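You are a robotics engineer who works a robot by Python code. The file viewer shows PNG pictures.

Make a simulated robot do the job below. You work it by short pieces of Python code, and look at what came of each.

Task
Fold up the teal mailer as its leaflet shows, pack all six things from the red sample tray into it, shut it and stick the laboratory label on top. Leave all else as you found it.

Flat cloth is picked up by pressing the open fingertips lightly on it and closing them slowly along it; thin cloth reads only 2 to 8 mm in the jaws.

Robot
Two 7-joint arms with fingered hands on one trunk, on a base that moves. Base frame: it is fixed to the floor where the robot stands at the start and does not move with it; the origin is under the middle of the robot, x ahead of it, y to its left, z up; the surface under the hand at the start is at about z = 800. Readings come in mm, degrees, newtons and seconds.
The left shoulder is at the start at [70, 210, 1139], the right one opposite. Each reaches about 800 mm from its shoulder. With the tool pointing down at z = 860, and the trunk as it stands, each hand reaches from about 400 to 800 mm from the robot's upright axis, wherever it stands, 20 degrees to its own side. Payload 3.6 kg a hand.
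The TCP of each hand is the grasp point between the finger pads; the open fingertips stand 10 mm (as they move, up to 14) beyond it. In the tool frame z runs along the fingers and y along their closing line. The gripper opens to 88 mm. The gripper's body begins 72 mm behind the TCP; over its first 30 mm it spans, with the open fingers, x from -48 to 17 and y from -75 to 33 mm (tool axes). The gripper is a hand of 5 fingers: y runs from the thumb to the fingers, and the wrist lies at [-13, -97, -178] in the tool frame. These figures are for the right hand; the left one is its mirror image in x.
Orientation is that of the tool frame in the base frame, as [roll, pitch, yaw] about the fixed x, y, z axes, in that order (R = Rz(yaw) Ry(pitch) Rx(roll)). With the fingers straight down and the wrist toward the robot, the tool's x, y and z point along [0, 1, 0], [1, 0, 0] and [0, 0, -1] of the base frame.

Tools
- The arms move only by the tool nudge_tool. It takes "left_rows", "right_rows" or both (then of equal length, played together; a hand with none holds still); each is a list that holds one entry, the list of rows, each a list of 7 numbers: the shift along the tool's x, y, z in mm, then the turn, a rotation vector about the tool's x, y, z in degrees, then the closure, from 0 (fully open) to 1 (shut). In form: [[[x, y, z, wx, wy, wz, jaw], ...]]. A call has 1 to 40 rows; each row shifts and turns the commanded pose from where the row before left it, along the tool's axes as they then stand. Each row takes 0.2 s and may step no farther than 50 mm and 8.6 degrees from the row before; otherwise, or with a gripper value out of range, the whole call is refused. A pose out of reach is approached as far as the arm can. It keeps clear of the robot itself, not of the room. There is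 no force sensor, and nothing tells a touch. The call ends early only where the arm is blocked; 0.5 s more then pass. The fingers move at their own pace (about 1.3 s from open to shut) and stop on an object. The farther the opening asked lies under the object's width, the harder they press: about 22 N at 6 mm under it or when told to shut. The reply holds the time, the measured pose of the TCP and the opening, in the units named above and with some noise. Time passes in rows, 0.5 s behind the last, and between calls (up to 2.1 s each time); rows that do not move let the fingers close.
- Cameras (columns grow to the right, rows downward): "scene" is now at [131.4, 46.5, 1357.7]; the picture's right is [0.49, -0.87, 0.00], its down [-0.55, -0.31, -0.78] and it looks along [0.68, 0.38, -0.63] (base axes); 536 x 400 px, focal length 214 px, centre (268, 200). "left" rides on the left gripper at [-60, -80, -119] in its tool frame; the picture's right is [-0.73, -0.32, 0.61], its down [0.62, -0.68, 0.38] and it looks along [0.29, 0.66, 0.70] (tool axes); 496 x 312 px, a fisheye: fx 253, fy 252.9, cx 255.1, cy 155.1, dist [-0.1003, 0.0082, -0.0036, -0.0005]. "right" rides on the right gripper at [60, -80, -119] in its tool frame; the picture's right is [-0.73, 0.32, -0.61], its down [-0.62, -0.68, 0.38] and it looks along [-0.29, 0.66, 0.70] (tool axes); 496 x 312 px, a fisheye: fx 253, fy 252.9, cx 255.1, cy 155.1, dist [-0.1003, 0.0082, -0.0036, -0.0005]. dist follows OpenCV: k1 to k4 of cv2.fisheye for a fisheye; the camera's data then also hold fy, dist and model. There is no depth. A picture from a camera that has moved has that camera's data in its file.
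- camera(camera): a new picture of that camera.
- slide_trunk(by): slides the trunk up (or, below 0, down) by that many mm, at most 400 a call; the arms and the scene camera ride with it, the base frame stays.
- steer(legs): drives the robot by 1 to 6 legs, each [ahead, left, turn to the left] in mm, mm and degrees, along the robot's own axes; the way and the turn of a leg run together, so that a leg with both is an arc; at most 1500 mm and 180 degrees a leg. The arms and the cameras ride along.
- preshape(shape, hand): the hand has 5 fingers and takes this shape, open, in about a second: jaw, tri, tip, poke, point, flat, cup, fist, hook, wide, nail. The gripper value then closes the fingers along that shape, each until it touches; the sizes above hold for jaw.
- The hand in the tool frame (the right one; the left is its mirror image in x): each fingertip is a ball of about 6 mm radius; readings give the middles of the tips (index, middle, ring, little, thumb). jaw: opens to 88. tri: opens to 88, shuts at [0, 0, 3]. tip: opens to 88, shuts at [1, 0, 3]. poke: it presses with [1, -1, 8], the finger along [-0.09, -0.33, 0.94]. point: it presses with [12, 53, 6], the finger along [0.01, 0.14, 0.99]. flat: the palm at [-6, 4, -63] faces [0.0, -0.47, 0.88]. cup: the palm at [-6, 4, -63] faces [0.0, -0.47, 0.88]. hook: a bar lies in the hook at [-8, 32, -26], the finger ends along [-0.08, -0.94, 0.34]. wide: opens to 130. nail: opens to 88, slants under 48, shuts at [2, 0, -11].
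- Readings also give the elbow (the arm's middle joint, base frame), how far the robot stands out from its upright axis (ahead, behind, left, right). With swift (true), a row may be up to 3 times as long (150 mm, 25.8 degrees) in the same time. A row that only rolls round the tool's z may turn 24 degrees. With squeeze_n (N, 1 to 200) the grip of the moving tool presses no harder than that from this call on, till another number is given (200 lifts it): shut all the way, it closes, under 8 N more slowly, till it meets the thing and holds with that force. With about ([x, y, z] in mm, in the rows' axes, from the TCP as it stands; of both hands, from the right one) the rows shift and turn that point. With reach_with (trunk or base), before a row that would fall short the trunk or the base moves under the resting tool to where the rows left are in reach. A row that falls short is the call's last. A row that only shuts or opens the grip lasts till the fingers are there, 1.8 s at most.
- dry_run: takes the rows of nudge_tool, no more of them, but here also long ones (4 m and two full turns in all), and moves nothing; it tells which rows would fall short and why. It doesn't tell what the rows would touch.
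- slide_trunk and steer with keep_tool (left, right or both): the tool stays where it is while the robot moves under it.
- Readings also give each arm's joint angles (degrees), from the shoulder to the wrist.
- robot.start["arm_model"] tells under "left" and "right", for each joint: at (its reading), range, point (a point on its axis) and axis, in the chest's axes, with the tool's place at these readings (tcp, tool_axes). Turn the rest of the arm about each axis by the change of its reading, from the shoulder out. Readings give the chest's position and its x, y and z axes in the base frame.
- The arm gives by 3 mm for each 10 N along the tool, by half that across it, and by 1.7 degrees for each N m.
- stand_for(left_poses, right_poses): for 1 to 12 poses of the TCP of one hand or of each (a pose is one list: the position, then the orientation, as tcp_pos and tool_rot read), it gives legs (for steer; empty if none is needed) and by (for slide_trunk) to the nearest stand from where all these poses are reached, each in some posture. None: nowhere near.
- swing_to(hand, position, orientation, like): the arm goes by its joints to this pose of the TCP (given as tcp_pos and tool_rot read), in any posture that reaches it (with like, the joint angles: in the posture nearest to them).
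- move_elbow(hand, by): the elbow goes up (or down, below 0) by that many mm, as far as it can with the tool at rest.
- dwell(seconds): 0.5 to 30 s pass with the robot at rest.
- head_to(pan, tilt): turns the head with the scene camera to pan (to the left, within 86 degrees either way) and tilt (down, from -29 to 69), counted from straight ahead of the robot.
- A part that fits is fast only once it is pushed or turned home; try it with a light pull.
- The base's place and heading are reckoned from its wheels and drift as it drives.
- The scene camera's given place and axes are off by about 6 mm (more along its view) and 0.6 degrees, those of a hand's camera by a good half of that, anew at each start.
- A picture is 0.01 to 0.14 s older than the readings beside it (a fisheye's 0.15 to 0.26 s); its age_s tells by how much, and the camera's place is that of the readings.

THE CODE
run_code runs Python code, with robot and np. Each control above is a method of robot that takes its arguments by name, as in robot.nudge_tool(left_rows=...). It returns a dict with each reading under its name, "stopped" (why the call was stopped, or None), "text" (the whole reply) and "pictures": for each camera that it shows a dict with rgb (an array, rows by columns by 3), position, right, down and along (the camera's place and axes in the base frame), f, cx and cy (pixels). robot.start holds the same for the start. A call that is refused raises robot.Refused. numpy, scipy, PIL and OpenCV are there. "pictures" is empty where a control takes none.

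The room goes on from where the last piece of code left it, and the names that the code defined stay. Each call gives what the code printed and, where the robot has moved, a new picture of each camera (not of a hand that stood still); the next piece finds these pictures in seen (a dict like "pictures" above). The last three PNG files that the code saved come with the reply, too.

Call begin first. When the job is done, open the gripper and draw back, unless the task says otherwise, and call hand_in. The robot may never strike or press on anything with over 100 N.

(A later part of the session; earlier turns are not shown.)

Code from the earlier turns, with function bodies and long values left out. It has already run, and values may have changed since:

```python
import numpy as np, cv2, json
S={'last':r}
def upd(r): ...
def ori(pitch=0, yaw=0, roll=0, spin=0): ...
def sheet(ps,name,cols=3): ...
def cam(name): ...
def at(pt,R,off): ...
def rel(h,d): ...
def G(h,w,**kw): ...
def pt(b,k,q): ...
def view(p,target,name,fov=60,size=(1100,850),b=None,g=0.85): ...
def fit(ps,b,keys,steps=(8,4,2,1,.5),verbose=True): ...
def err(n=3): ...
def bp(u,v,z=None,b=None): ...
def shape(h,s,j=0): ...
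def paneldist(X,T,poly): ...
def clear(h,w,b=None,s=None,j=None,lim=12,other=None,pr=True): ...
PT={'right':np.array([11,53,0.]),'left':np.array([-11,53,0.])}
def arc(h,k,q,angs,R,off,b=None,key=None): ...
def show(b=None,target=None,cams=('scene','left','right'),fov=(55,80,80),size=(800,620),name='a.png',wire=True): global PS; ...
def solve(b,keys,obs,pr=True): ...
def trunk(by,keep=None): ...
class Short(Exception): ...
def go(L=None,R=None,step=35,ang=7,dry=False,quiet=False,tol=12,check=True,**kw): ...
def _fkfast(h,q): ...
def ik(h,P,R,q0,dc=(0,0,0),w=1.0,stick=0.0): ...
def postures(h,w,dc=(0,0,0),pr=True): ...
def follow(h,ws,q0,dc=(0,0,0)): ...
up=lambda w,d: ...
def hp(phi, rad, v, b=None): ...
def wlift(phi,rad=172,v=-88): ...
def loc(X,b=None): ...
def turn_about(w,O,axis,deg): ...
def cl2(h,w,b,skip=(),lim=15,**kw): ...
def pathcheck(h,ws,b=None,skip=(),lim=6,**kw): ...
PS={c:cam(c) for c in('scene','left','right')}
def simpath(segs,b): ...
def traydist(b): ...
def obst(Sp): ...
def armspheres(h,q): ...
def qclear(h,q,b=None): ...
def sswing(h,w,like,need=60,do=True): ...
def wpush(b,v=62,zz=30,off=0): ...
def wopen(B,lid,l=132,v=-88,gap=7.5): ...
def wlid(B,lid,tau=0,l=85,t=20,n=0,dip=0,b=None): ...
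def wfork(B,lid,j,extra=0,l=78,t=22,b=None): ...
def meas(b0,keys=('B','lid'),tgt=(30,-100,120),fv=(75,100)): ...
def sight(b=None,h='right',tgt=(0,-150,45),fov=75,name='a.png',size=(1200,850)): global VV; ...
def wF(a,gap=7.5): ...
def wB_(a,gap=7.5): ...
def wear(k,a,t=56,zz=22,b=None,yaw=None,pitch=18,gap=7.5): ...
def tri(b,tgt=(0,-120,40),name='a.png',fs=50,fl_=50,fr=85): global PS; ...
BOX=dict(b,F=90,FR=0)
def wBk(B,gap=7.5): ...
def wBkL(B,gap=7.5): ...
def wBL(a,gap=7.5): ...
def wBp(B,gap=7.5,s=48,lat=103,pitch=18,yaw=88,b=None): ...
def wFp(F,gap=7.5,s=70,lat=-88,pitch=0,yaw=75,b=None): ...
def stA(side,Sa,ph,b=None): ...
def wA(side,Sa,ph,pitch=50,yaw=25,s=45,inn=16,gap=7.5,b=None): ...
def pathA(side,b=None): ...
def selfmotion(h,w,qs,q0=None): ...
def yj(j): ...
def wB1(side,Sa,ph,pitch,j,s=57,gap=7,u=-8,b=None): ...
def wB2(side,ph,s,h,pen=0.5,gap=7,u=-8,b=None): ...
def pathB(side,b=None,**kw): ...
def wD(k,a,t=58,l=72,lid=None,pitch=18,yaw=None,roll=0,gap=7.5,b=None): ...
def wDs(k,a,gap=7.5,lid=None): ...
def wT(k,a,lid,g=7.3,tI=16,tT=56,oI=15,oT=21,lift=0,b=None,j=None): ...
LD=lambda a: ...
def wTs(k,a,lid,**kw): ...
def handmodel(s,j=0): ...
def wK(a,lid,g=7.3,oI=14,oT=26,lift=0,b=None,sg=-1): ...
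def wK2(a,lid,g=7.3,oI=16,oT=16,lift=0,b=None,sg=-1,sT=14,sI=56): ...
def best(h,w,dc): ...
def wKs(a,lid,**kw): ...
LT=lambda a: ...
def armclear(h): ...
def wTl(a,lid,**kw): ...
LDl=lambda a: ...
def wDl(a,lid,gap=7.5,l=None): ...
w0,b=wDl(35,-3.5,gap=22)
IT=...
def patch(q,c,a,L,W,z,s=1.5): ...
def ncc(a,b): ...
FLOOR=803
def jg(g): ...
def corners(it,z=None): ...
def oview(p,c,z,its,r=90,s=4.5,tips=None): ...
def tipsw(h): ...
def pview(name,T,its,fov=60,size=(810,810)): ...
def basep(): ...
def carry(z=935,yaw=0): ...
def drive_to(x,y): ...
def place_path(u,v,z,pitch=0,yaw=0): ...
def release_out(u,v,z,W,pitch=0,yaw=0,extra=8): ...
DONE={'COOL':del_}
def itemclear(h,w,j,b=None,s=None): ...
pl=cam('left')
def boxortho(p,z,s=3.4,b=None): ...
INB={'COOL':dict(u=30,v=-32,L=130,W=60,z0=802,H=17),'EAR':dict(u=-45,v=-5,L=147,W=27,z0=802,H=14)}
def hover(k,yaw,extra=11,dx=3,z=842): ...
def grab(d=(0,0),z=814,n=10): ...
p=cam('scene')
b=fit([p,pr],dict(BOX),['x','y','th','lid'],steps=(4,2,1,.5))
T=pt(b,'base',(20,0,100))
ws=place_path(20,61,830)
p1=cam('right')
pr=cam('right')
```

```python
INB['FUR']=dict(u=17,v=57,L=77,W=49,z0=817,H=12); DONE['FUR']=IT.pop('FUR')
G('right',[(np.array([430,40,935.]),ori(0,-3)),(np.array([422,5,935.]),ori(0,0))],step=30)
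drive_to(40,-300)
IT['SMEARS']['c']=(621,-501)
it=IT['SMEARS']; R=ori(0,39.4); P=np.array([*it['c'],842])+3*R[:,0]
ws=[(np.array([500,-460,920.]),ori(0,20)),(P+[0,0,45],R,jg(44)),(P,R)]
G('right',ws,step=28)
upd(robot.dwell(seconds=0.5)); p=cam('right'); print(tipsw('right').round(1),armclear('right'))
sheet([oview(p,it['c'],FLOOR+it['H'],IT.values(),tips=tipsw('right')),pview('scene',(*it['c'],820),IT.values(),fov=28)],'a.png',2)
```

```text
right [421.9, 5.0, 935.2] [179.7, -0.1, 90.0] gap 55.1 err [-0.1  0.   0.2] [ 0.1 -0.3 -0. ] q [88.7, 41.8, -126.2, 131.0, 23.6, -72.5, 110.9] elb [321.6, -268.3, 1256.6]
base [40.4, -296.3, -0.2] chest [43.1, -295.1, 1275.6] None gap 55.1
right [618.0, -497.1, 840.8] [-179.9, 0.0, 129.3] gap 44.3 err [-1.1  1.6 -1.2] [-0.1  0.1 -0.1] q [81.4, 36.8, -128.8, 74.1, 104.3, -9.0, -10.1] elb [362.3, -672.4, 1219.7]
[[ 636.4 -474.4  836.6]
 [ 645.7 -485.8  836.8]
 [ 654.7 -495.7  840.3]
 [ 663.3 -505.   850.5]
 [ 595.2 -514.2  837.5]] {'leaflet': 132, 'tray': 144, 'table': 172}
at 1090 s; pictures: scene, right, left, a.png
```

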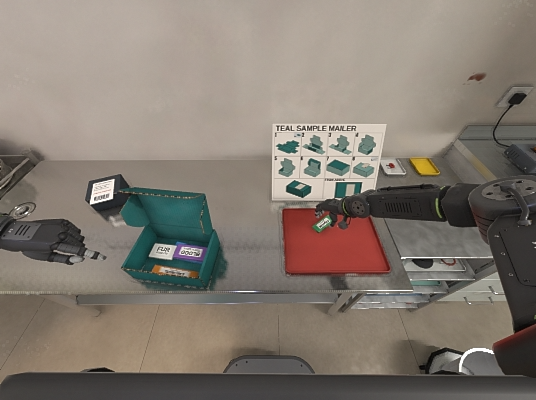

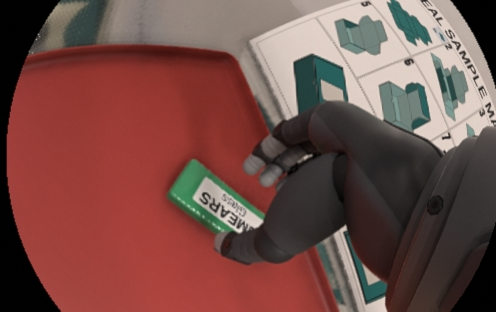

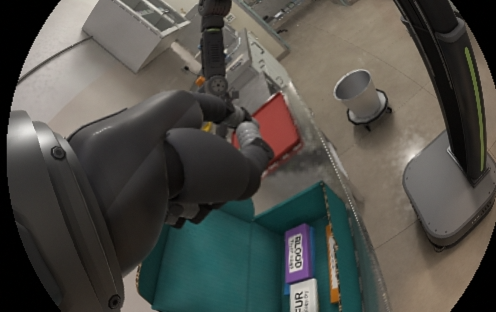

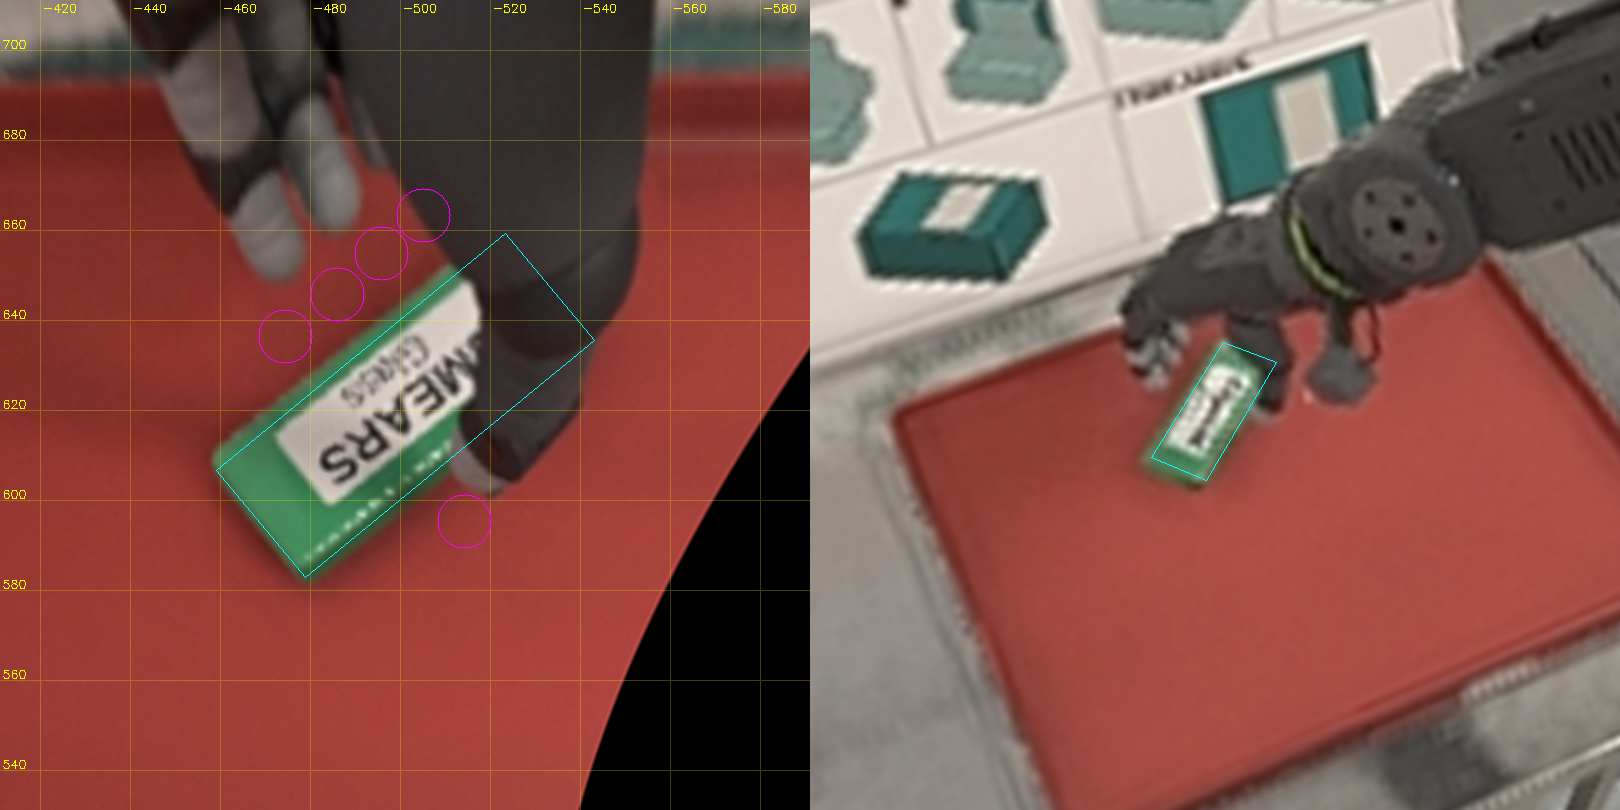

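```python
grab(d=(3,0),z=813.5,n=8)
```

```text
right [621.4, -497.8, 815.1] [-179.9, 0.0, 129.3] gap 44.3 err [-0.7  0.9  0.8] [-0.1  0.1 -0.1] q [74.8, 36.2, -121.9, 68.8, 106.6, -11.0, -17.1] elb [356.6, -670.4, 1188.6]
right [621.6, -497.6, 815.1] [-179.9, 0.0, 129.3] gap 28.1 err [-0.5  1.1  0.8] [-0.1  0.1 -0.1] q [74.8, 36.2, -121.9, 68.7, 106.6, -10.9, -17.2] elb [356.6, -670.4, 1188.6]
right [620.6, -498.8, 844.6] [-179.9, 0.1, 129.3] gap 27.2 err [-1.5 -0.1  0.3] [-0.1  0.  -0.1] q [81.5, 37.7, -126.9, 74.4, 102.7, -10.7, -9.5] elb [363.5, -677.4, 1217.7]
at 1095 s; pictures: scene, right, a.png
```

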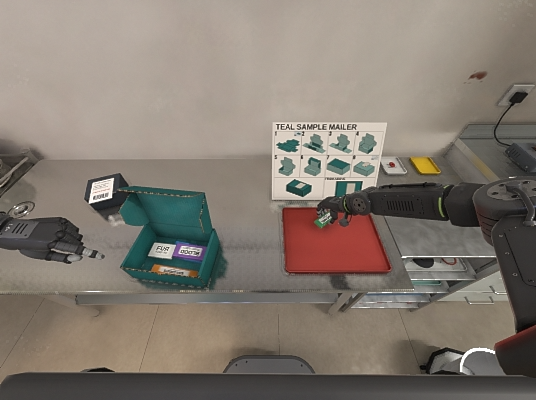

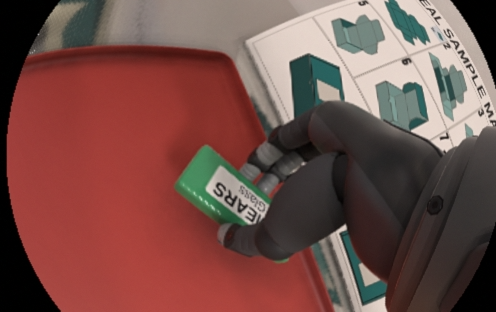

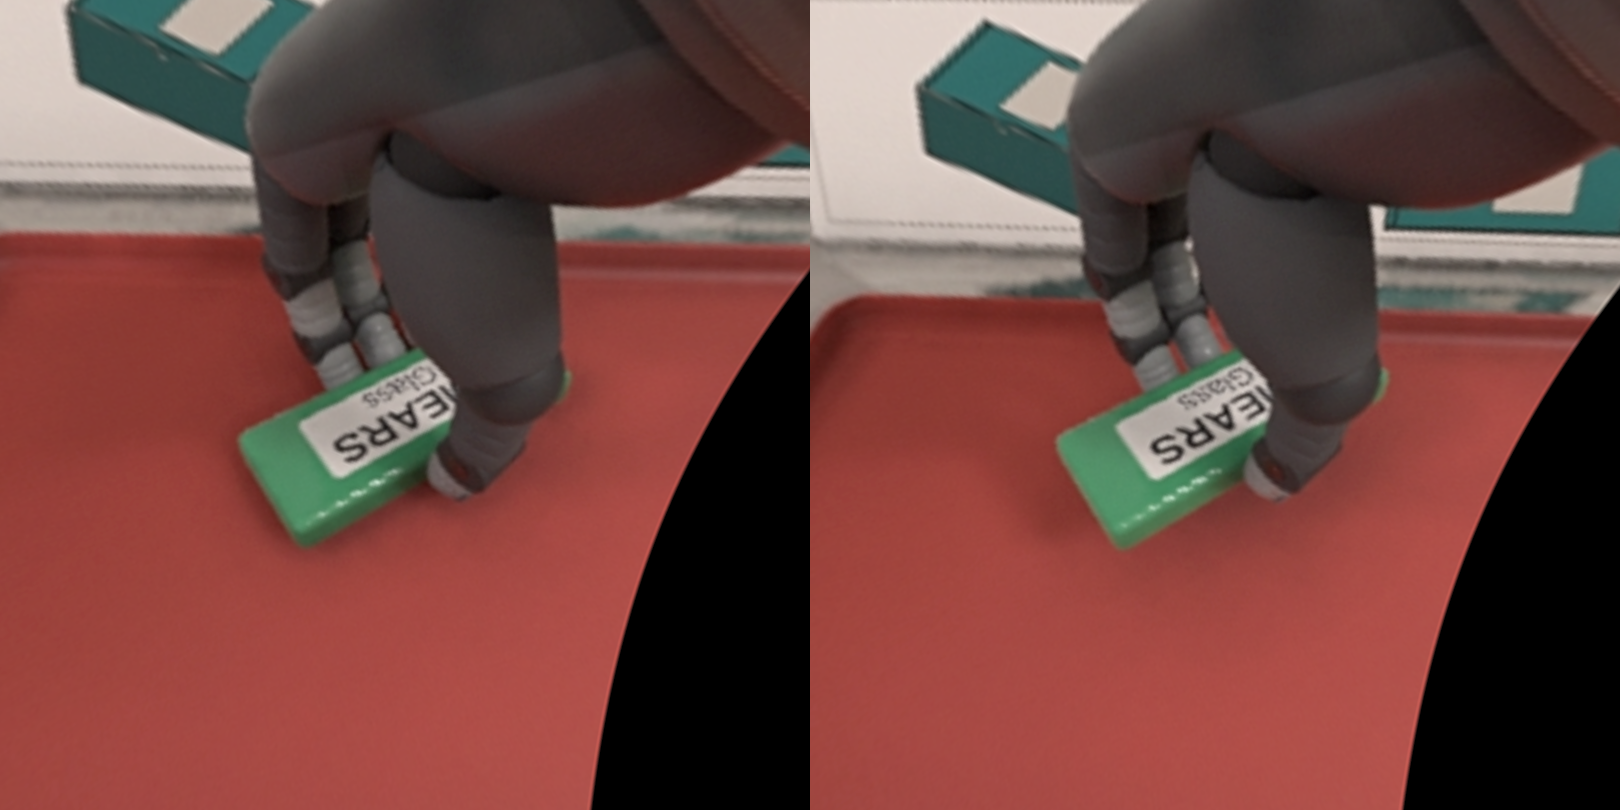

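```python
G('right',[rel('right',(-15,0,50)),(np.array([600,-560,940.]),ori(20,15))],step=25)
upd(robot.dwell(seconds=0.5)); pr=cam('right'); p=cam('scene')
sheet([view(pr,(790,-450,900),None,fov=75,size=(1000,800)),view(p,(810,-520,930),None,fov=36,size=(1000,800))],'a.png',2)
```

```text
right [597.6, -559.8, 942.3] [160.1, -0.1, 104.9] gap 27.1 err [-2.4  0.2  2.3] [ 0.1  0.1 -0.1] q [55.8, 65.4, -84.4, 105.1, 11.4, -27.5, 70.3] elb [236.7, -773.0, 1191.6]
at 1097 s; pictures: scene, right, a.png
```

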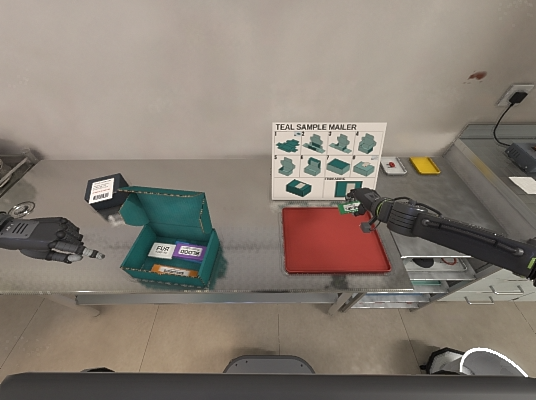

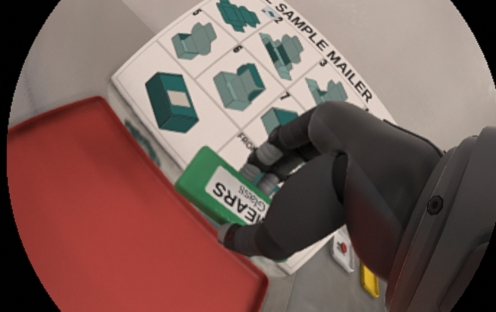

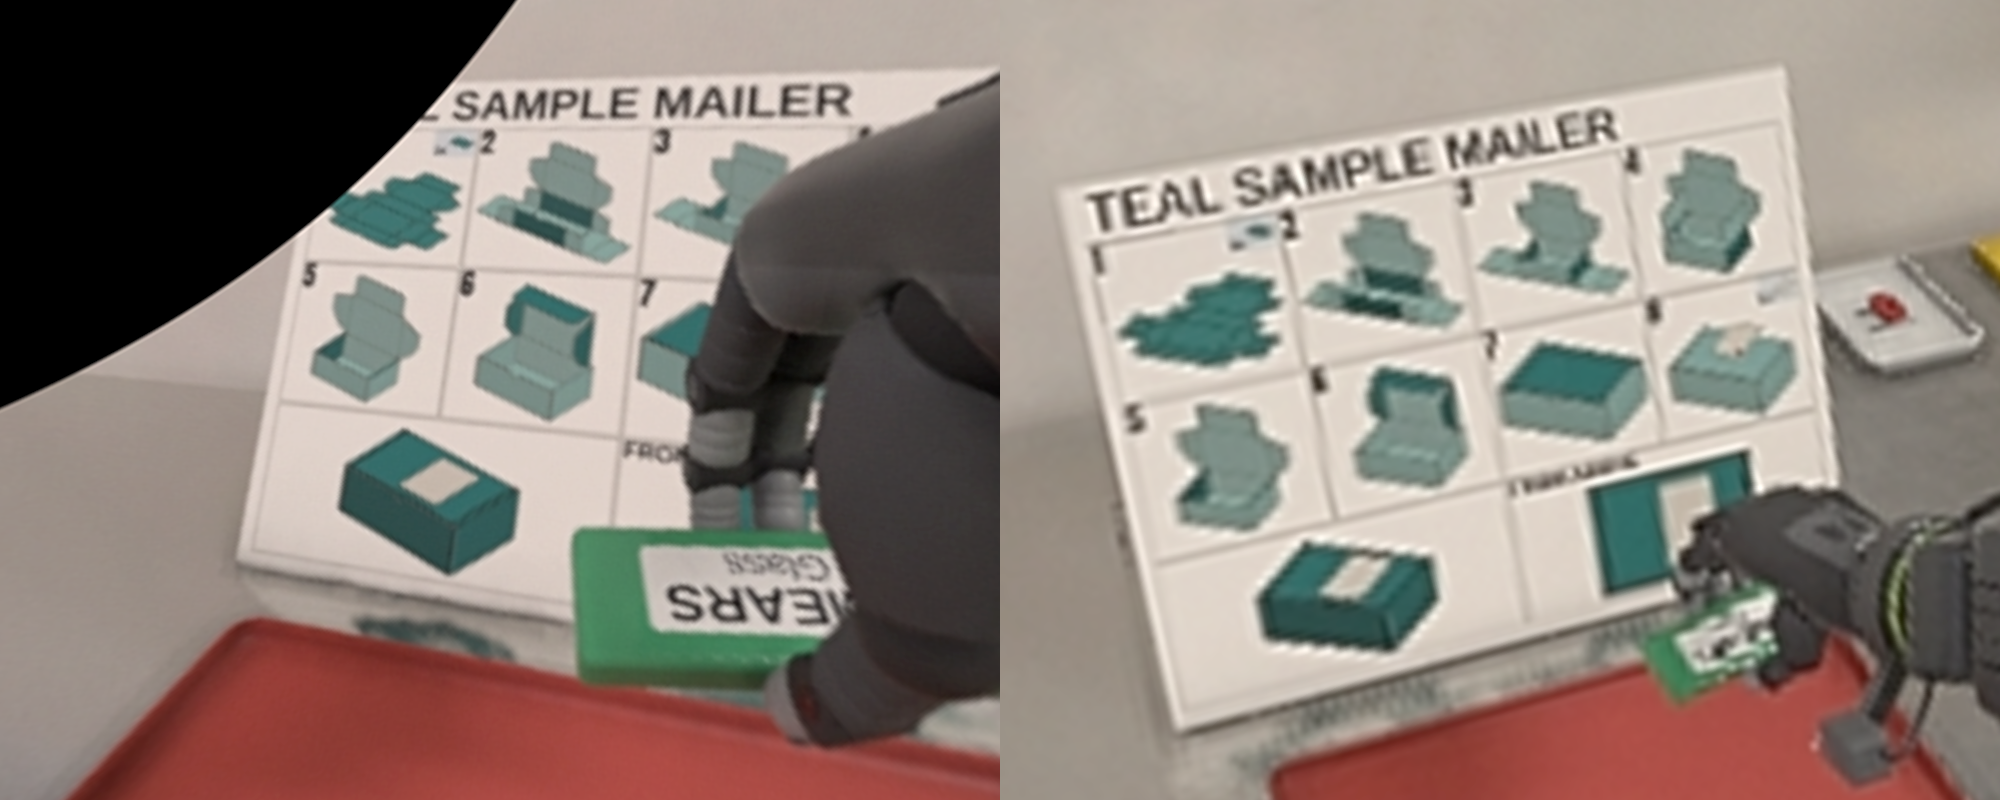

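```python
G('right',[(np.array([500,-470,935.]),ori(0,5)),(np.array([430,-425,935.]),ori(0,0))],step=25)
drive_to(10,50)
p=cam('scene'); pr=cam('right')
b=fit([p,pr],dict(BOX),['x','y','th','lid'],steps=(4,2,1,.5))
T=pt(b,'base',(20,0,100))
sheet([view(p,T,None,fov=40,size=(918,680),b=b),view(pr,pt(b,'base',(20,20,50)),None,fov=90,size=(918,680),b=b),boxortho(p,839,b=b),boxortho(pr,839,b=b)],'a.png',2)
```

```text
right [427.5, -426.8, 935.7] [179.8, -0.1, 90.0] gap 28.2 err [-2.5 -1.8  0.7] [ 0.1 -0.2 -0. ] q [73.6, 48.9, -110.6, 136.5, 20.1, -81.0, 101.0] elb [317.4, -721.4, 1196.8]
base [10.4, 50.1, -0.1] chest [11.9, 51.8, 1269.5] None gap 26.7
{'x': 481.5, 'y': 9, 'th': -7.2, 'lid': -9} cost 13886
at 1103 s; pictures: scene, right, left, a.png
```

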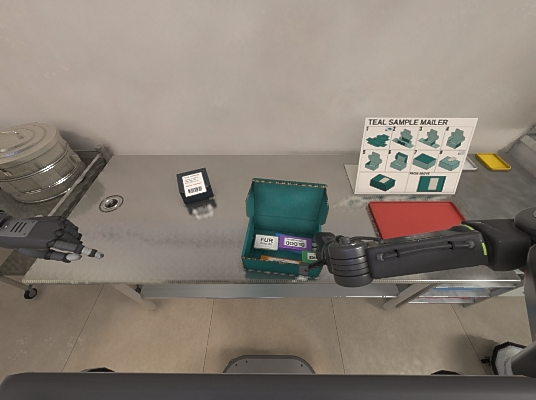

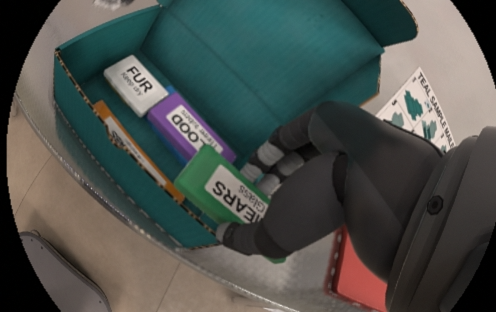

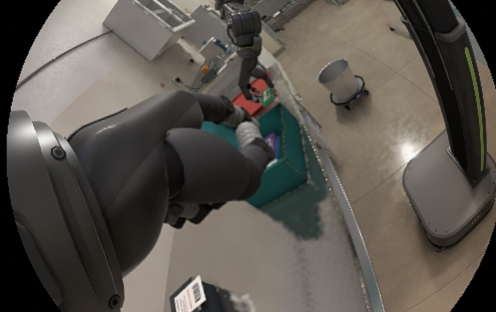

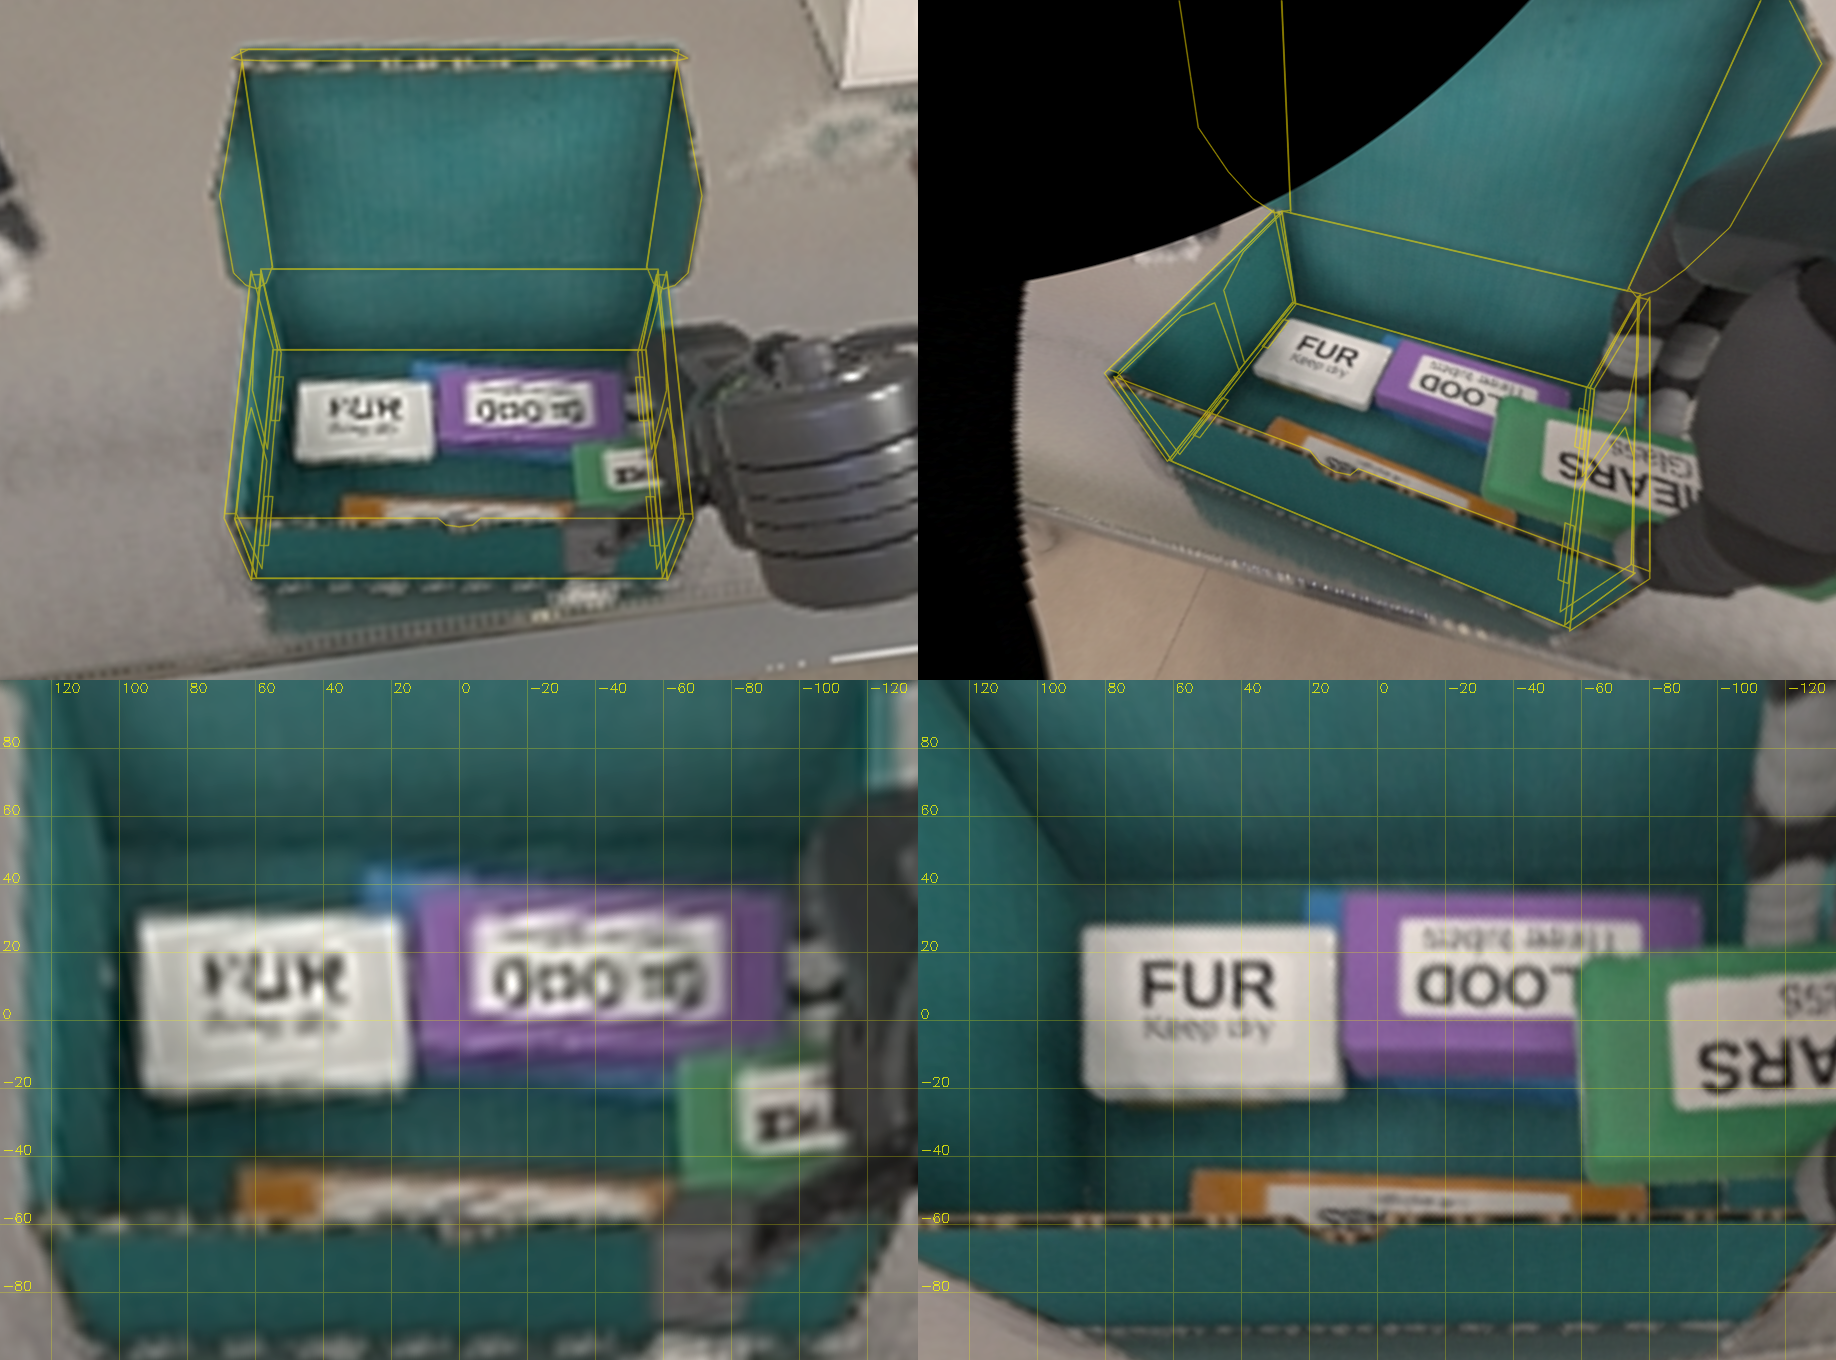

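```python
BOX.update(x=481.5,y=9,th=-7.2,lid=-9)
ws=place_path(17,-37,850)
pathcheck('right',ws,BOX,lim=6,j=jg(30))
G('right',ws,step=18)
p1=cam('right')
release_out(17,-37,850,30,extra=8)
pr=cam('right')
sheet([view(p1,pt(BOX,'base',(20,-30,50)),None,fov=80,size=(918,680),b=BOX),boxortho(pr,851)],'a.png',2)
```

```text
right path 13 steps; worst []
right [491.5, -28.7, 861.0] [-180.0, 0.1, 82.8] gap 26.8 err [-2.2  1.1  1. ] [-0.1  0.  -0. ] q [80.3, 25.8, -122.8, 105.7, 28.5, -68.1, 114.9] elb [361.6, -268.9, 1205.2]
right [492.2, -30.4, 851.3] [179.9, 0.1, 82.7] gap 26.8 err [-1.5 -0.6  1.3] [-0.1 -0.1 -0.1] q [78.9, 25.5, -123.0, 104.2, 27.3, -67.4, 115.2] elb [358.8, -267.9, 1197.4]
gap 37.6
right [460.7, -26.7, 925.0] [179.9, 0.0, 82.7] gap 37.6 err [-1.3 -0.9  0. ] [-0.  -0.1 -0.1] q [86.8, 29.2, -120.4, 119.3, 33.2, -76.7, 115.7] elb [360.1, -290.2, 1238.4]
at 1111 s; pictures: scene, right, a.png
```

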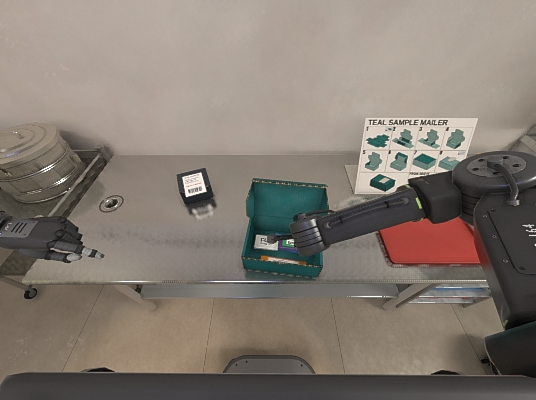

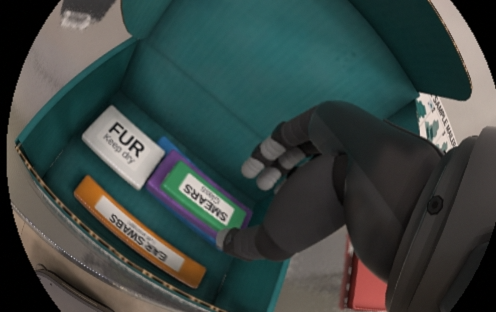

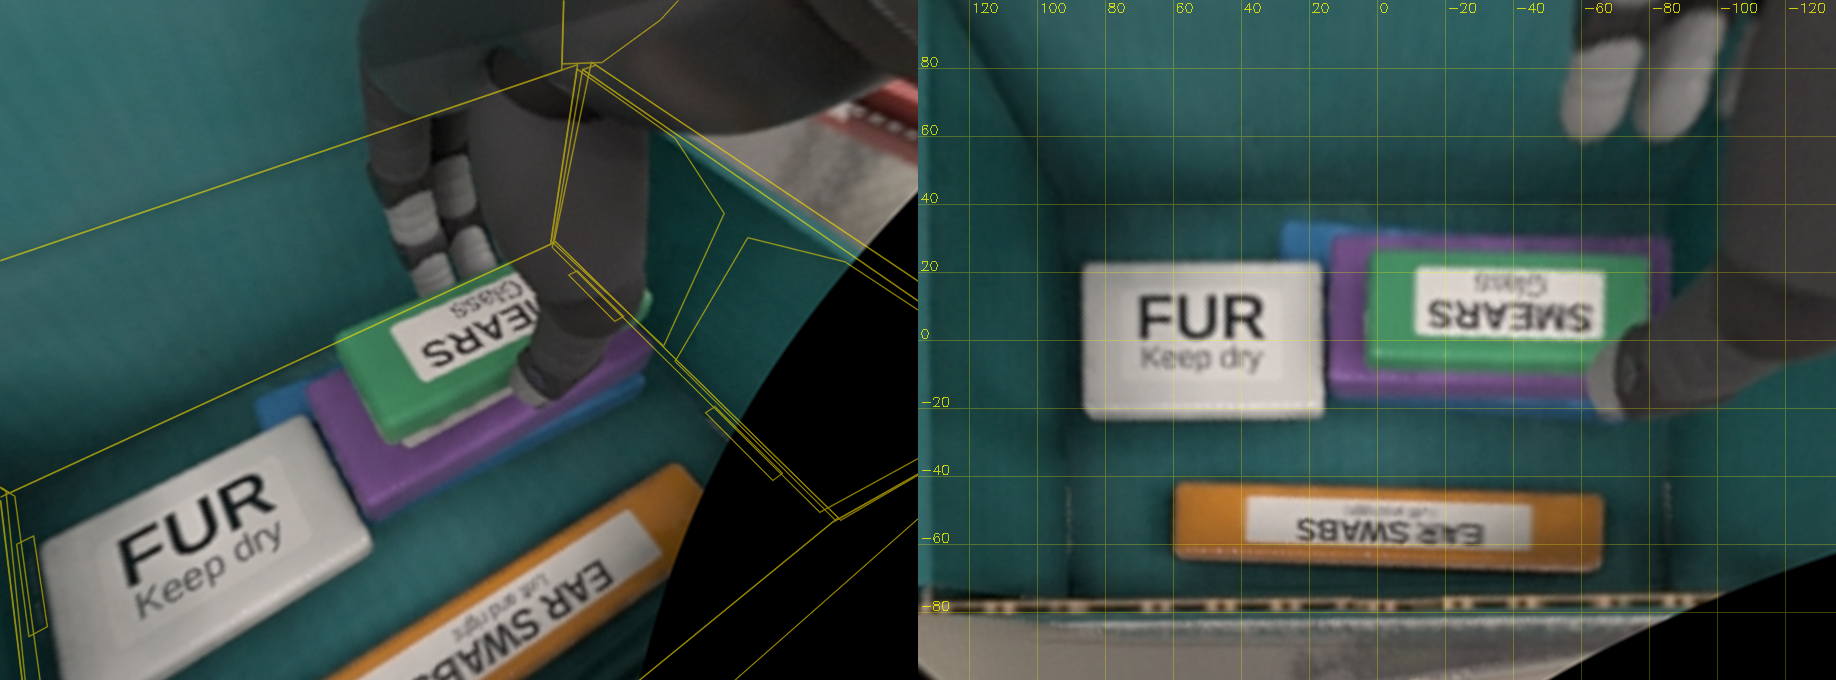

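```python
INB['SMEARS']=dict(u=14,v=-39,L=83,W=31,z0=838,H=13); DONE['SMEARS']=IT.pop('SMEARS')
def wU(lid,T,s=20,v=0,gap=7.5,pitch=None,yaw=None,roll=0,b=None):
    b=dict(b or BOX,lid=lid,T=T)
    if yaw is None: yaw=np.interp(lid,[-10,60],[62,40])
    if pitch is None: pitch=np.interp(lid,[-10,60],[4,15])
    return at(pt(b,'T',(s,v,-gap)),ori(pitch,yaw+b['th'],roll),PT['right']),b
q=np.array(S['last']['right_joint angles'])
for lid in(-9,10,30,50,70,82):
    w,b=wU(lid,63); q,e,m,pts=ik('right',w[0],w[1],q)
    print(lid,w[0].round(),cl2('right',w,b,lim=20,s='point',j=0),'e %.1f m %.0f'%(e,m),q.round())
print(PT, basep())
```

```text
-9 [ 556.  -53. 1045.] [(-1.6, 'T', 'th'), (0.2, 'T', 'f0'), (4.7, 'T', 'thb'), (13.5, 'T', 'curl1'), (14.1, 'lid', 'f0')] e 0.0 m 33 [ 78.  47. -84. 101.  82. -48.  -2.]
10 [ 497.  -43. 1039.] [(0.2, 'T', 'f0'), (4.3, 'T', 'th'), (13.9, 'T', 'thb'), (14.1, 'lid', 'f0'), (14.8, 'T', 'curl1')] e 0.0 m 25 [ 73.  54. -83. 119.  63. -47.  22.]
30 [ 440.  -33. 1013.] [(0.2, 'T', 'f0'), (12.3, 'T', 'th'), (14.1, 'lid', 'f0'), (18.2, 'T', 'curl1')] e 0.0 m 11 [ 64.  57. -83. 133.  38. -51.  44.]
50 [394. -24. 971.] [(0.2, 'T', 'f0'), (14.1, 'lid', 'f0')] e 0.0 m 5 [ 44.  56. -78. 139.  14. -58.  56.]
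70 [367. -18. 919.] [(0.2, 'T', 'f0'), (13.8, 'lid', 'f0')] e 0.0 m 7 [ 10.  48. -57. 137.  -0. -56.  44.]
82 [360. -17. 885.] [(0.2, 'T', 'f0'), (12.3, 'F', 'f0'), (12.7, 'lid', 'f0'), (18.1, 'T', 'curl3'), (18.1, 'lid', 'curl3')] e 0.0 m 12 [  3.  45. -54. 132.  -4. -51.  41.]
{'right': array([11., 53.,  0.]), 'left': array([-11.,  53.,   0.])} [10.4 50.1 -0.1]
at 1111 s; pictures: none, as the robot has not moved
```

```python
def wU1(lid,T=63,gap=7.5,s=20): return wU(lid,T,s=s,gap=gap,yaw=np.interp(lid,[-10,30,80],[80,70,62]),pitch=np.interp(lid,[-10,60],[2,12]))
q=np.array(S['last']['right_joint angles'])
for lid in(-9,10,30,50,70,82):
    w,b=wU1(lid); q,e,m,pts=ik('right',w[0],w[1],q)
    print(lid,w[0].round(),cl2('right',w,b,lim=15,s='point',j=0),'e %.1f m %.0f'%(e,m),q.round())
G('left',[(np.array([440,330,1000.]),ori(35,-60))])
w0,b0=wU1(-9,gap=22)
ws1=[(np.array([425,-50,940.]),ori(0,10)),(np.array([425,-200,960.]),ori(0,50)),(np.array([470,-250,1060.]),ori(2,73))]
ws2=[(np.array([540,-220,1125.]),w0[1]),(np.array([550,-54,1125.]),w0[1]),w0]
pathcheck('right',ws1+ws2,BOX,lim=15); G('right',ws1+ws2,dry=True)
pl=cam('left'); view(pl,pt(BOX,'base',(0,0,130)),'a.png',fov=70,size=(900,700),b=BOX);
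```

```text
-9 [ 572.  -57. 1046.] [(0.2, 'T', 'f0'), (7.6, 'T', 'th'), (14.1, 'lid', 'f0')] e 0.0 m 27 [ 81.  42. -85.  86. 105. -54. -35.]
10 [ 514.  -49. 1041.] [(0.2, 'T', 'f0'), (10.4, 'T', 'th'), (14.1, 'lid', 'f0')] e 0.0 m 32 [ 75.  50. -82. 106.  92. -49. -18.]
30 [ 457.  -41. 1016.] [(0.2, 'T', 'f0'), (14.1, 'T', 'th'), (14.1, 'lid', 'f0')] e 0.0 m 23 [ 64.  57. -78. 121.  73. -44.   0.]
50 [413. -35. 974.] [(0.2, 'T', 'f0'), (14.1, 'lid', 'f0')] e 0.0 m 15 [ 47.  59. -71. 129.  54. -42.  10.]
70 [384. -30. 922.] [(0.2, 'T', 'f0'), (9.6, 'T', 'curl2'), (9.6, 'lid', 'curl2'), (13.4, 'T', 'curl3'), (13.4, 'lid', 'curl3')] e 0.0 m 15 [ 29.  57. -65. 129.  38. -39.  15.]
82 [376. -29. 888.] [(0.2, 'T', 'f0'), (5.7, 'T', 'curl2'), (5.7, 'lid', 'curl2'), (9.5, 'T', 'curl3'), (9.5, 'lid', 'curl3')] e 0.0 m 18 [ 21.  54. -62. 126.  32. -37.  15.]
['left hand would fall short: row 4, 5 (row 4: joint 5 at its end (1 is at the shoulder); short by 7.0 mm and 1.0 degrees; another posture of the arm reaches the last pose; with reach_with the robot looks for a place from which the rows are in reach)']
Traceback (most recent call last):
  File "code223", line 6, in <module>
    G('left',[(np.array([440,330,1000.]),ori(35,-60))])
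    ~^^^^^^^^^^^^^^^^^^^^^^^^^^^^^^^^^^^^^^^^^^^^^^^^^^
  File "code16", line 13, in G
    def G(h,w,**kw): return go(**{('L' if h=='left' else 'R'):w},**kw)
                            ~~^^^^^^^^^^^^^^^^^^^^^^^^^^^^^^^^^^^^^^^^
  File "code40", line 14, in go
    print([l for l in d['text'].split('\n') if 'fingertips' not in l]); raise Short('dry run fails at chunk %d'%s)
                                                                        ^^^^^^^^^^^^^^^^^^^^^^^^^^^^^^^^^^^^^^^^^^
Short: dry run fails at chunk 0
at 1111 s; pictures: scene
```

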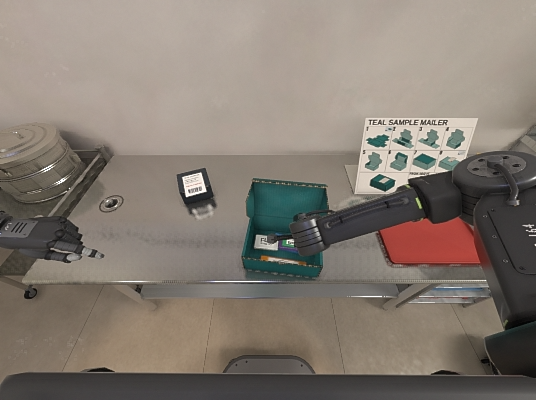

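```python
wl=[(np.array([470,340,1000.]),ori(18,-86)),(np.array([555,290,935.]),ori(18,-92))]
pathcheck('left',wl,BOX,lim=30)
G('left',wl)
print(armclear('left'))
w0,b0=wU1(-9,gap=22)
ws1=[(np.array([425,-50,940.]),ori(0,10)),(np.array([425,-200,960.]),ori(0,50)),(np.array([470,-250,1060.]),ori(2,73))]
ws2=[(np.array([540,-220,1125.]),w0[1]),(np.array([566,-56,1125.]),w0[1]),w0]
pathcheck('right',ws1+ws2,BOX,lim=15); G('right',ws1+ws2,dry=True)
pl=cam('left'); view(pl,pt(BOX,'base',(0,0,130)),'a.png',fov=70,size=(900,700),b=BOX);
```

```text
left path 21 steps; worst []
left [554.6, 289.7, 936.0] [162.0, -0.2, -2.2] gap 80.5 err [-0.4 -0.3  1. ] [-0.  -0.2 -0.2] q [71.4, 46.2, -95.4, 57.2, 148.6, -69.4, -104.4] elb [299.8, 465.1, 1188.8]
{'dispenser': 184}
right path 48 steps; worst [((7.4, 'T', 'th'), 47), ((8.4, 'DR', 'f3'), 6), ((10.9, 'DR', 'f3'), 5), ((11.7, 'DR', 'f2'), 7)]
23 rows: ['every row is in reach']
at 1114 s; pictures: scene, left, a.png
```

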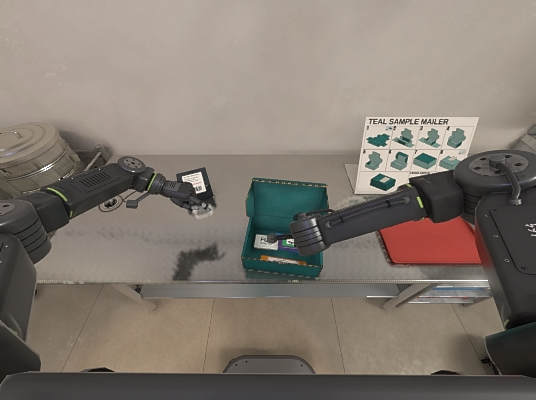

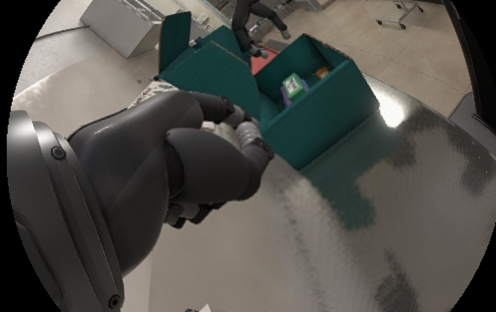

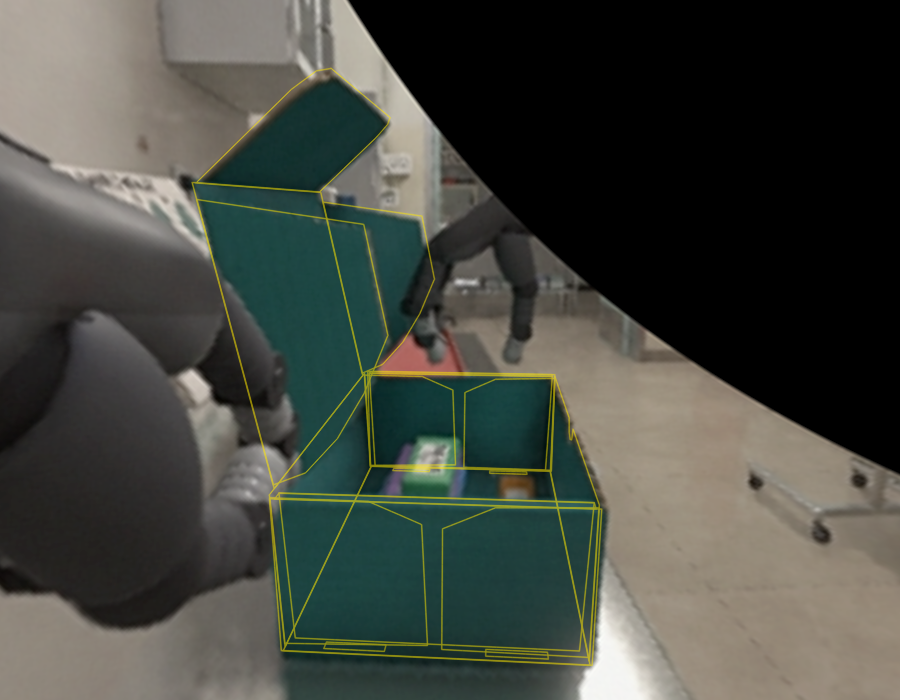

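```python
BOX.update(x=480,lid=-8.5,T=61)
ws1=[(np.array([418,-50,940.]),ori(0,8)),(np.array([412,-200,955.]),ori(0,45)),(np.array([460,-260,1060.]),ori(2,73))]
pathcheck('right',ws1,BOX,lim=15)
G('right',ws1)
shape('right','point')
w0,b0=wU1(-8.5,61,gap=22)
ws2=[(np.array([540,-220,1125.]),w0[1]),(np.array([566,-56,1125.]),w0[1]),w0]
pathcheck('right',ws2,BOX,lim=15)
G('right',ws2,step=25)
print(tipsw('right').round(1)[0], pt(b0,'T',(20,0,-22)).round(1))
def duo(b,tgt=(0,0,130),fs=45,fl_=70,fr=None):
    global PS; PS={c:cam(c) for c in(('scene','left','right') if fr else ('scene','left'))}; T=pt(b,'base',tgt)
    ims=[view(PS['scene'],T,None,fov=fs,size=(860,660),b=b),view(PS['left'],T,None,fov=fl_,size=(860,660),b=b)]
    if fr: ims.append(view(PS['right'],T,None,fov=fr,size=(860,660),b=b))
    sheet(ims,'a.png',2)
duo(b0,tgt=(20,0,170),fs=50)
```

```text
right path 24 steps; worst []
right [459.2, -261.0, 1062.3] [177.9, 0.1, 162.8] gap 37.6 err [-0.8 -1.   2.3] [ 0.1 -0.1 -0.2] q [100.4, 79.6, -108.3, 104.6, 123.2, -58.0, -60.4] elb [162.3, -456.2, 1277.4]
right point [[12.6, 53.1, 0.5], [-8.0, -6.5, -48.1], [-20.8, -8.1, -53.0], [-31.5, -8.4, -56.0], [14.7, 26.1, -21.7]] None
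right path 25 steps; worst [((14.7, 'T', 'f0'), 24)]
right [579.0, -59.2, 1059.1] [177.5, 0.0, 162.4] gap 0.0 err [ 0.3 -1.2  1. ] [ 0.3 -0.1 -0. ] q [96.7, 40.8, -107.2, 86.1, 121.5, -44.6, -41.6] elb [328.8, -340.2, 1293.8]
[ 583.    -4.8 1060.9] [ 584.2   -4.2 1060.2]
at 1124 s; pictures: scene, right, a.png
```

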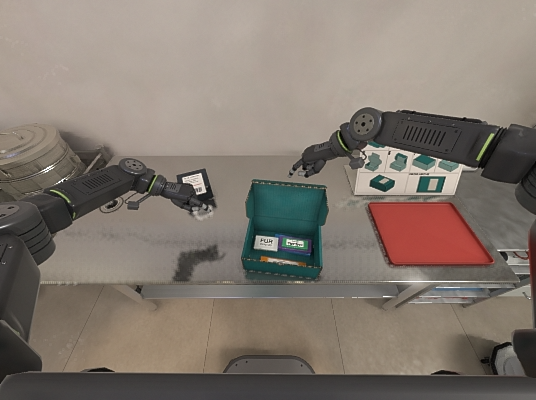

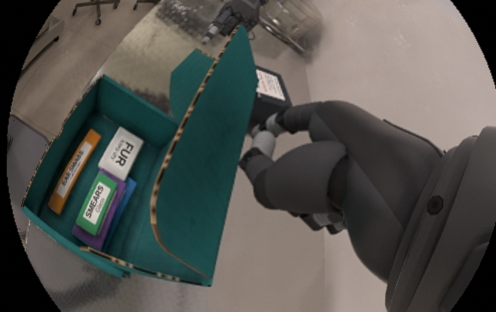

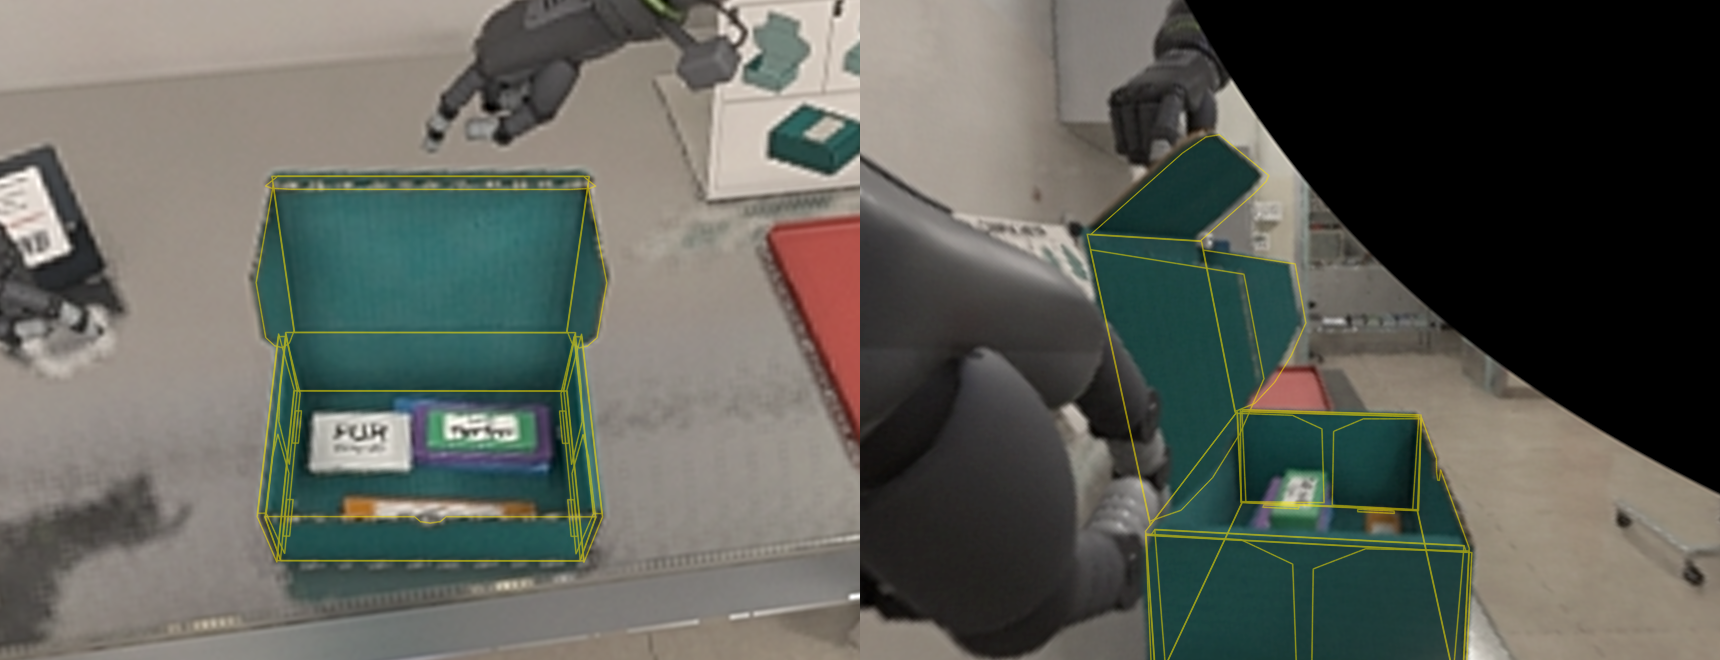

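```python
ws=[wU1(l,T)[0] for l,T in[(-8.5,61),(0,63),(8,64),(15,64),(22,64)]]
G('right',ws,step=8,ang=3)
b=wU1(22,64)[1]
duo(b,tgt=(0,0,140),fs=45,fr=90)
```

```text
right [475.9, -46.1, 1029.2] [173.6, -0.3, 154.7] gap 0.0 err [-1.1 -1.6  1.7] [-0.   0.3 -0.1] q [105.8, 50.6, -124.6, 116.8, 91.6, -22.1, -3.3] elb [289.3, -378.5, 1316.9]
at 1129 s; pictures: scene, right, a.png
```

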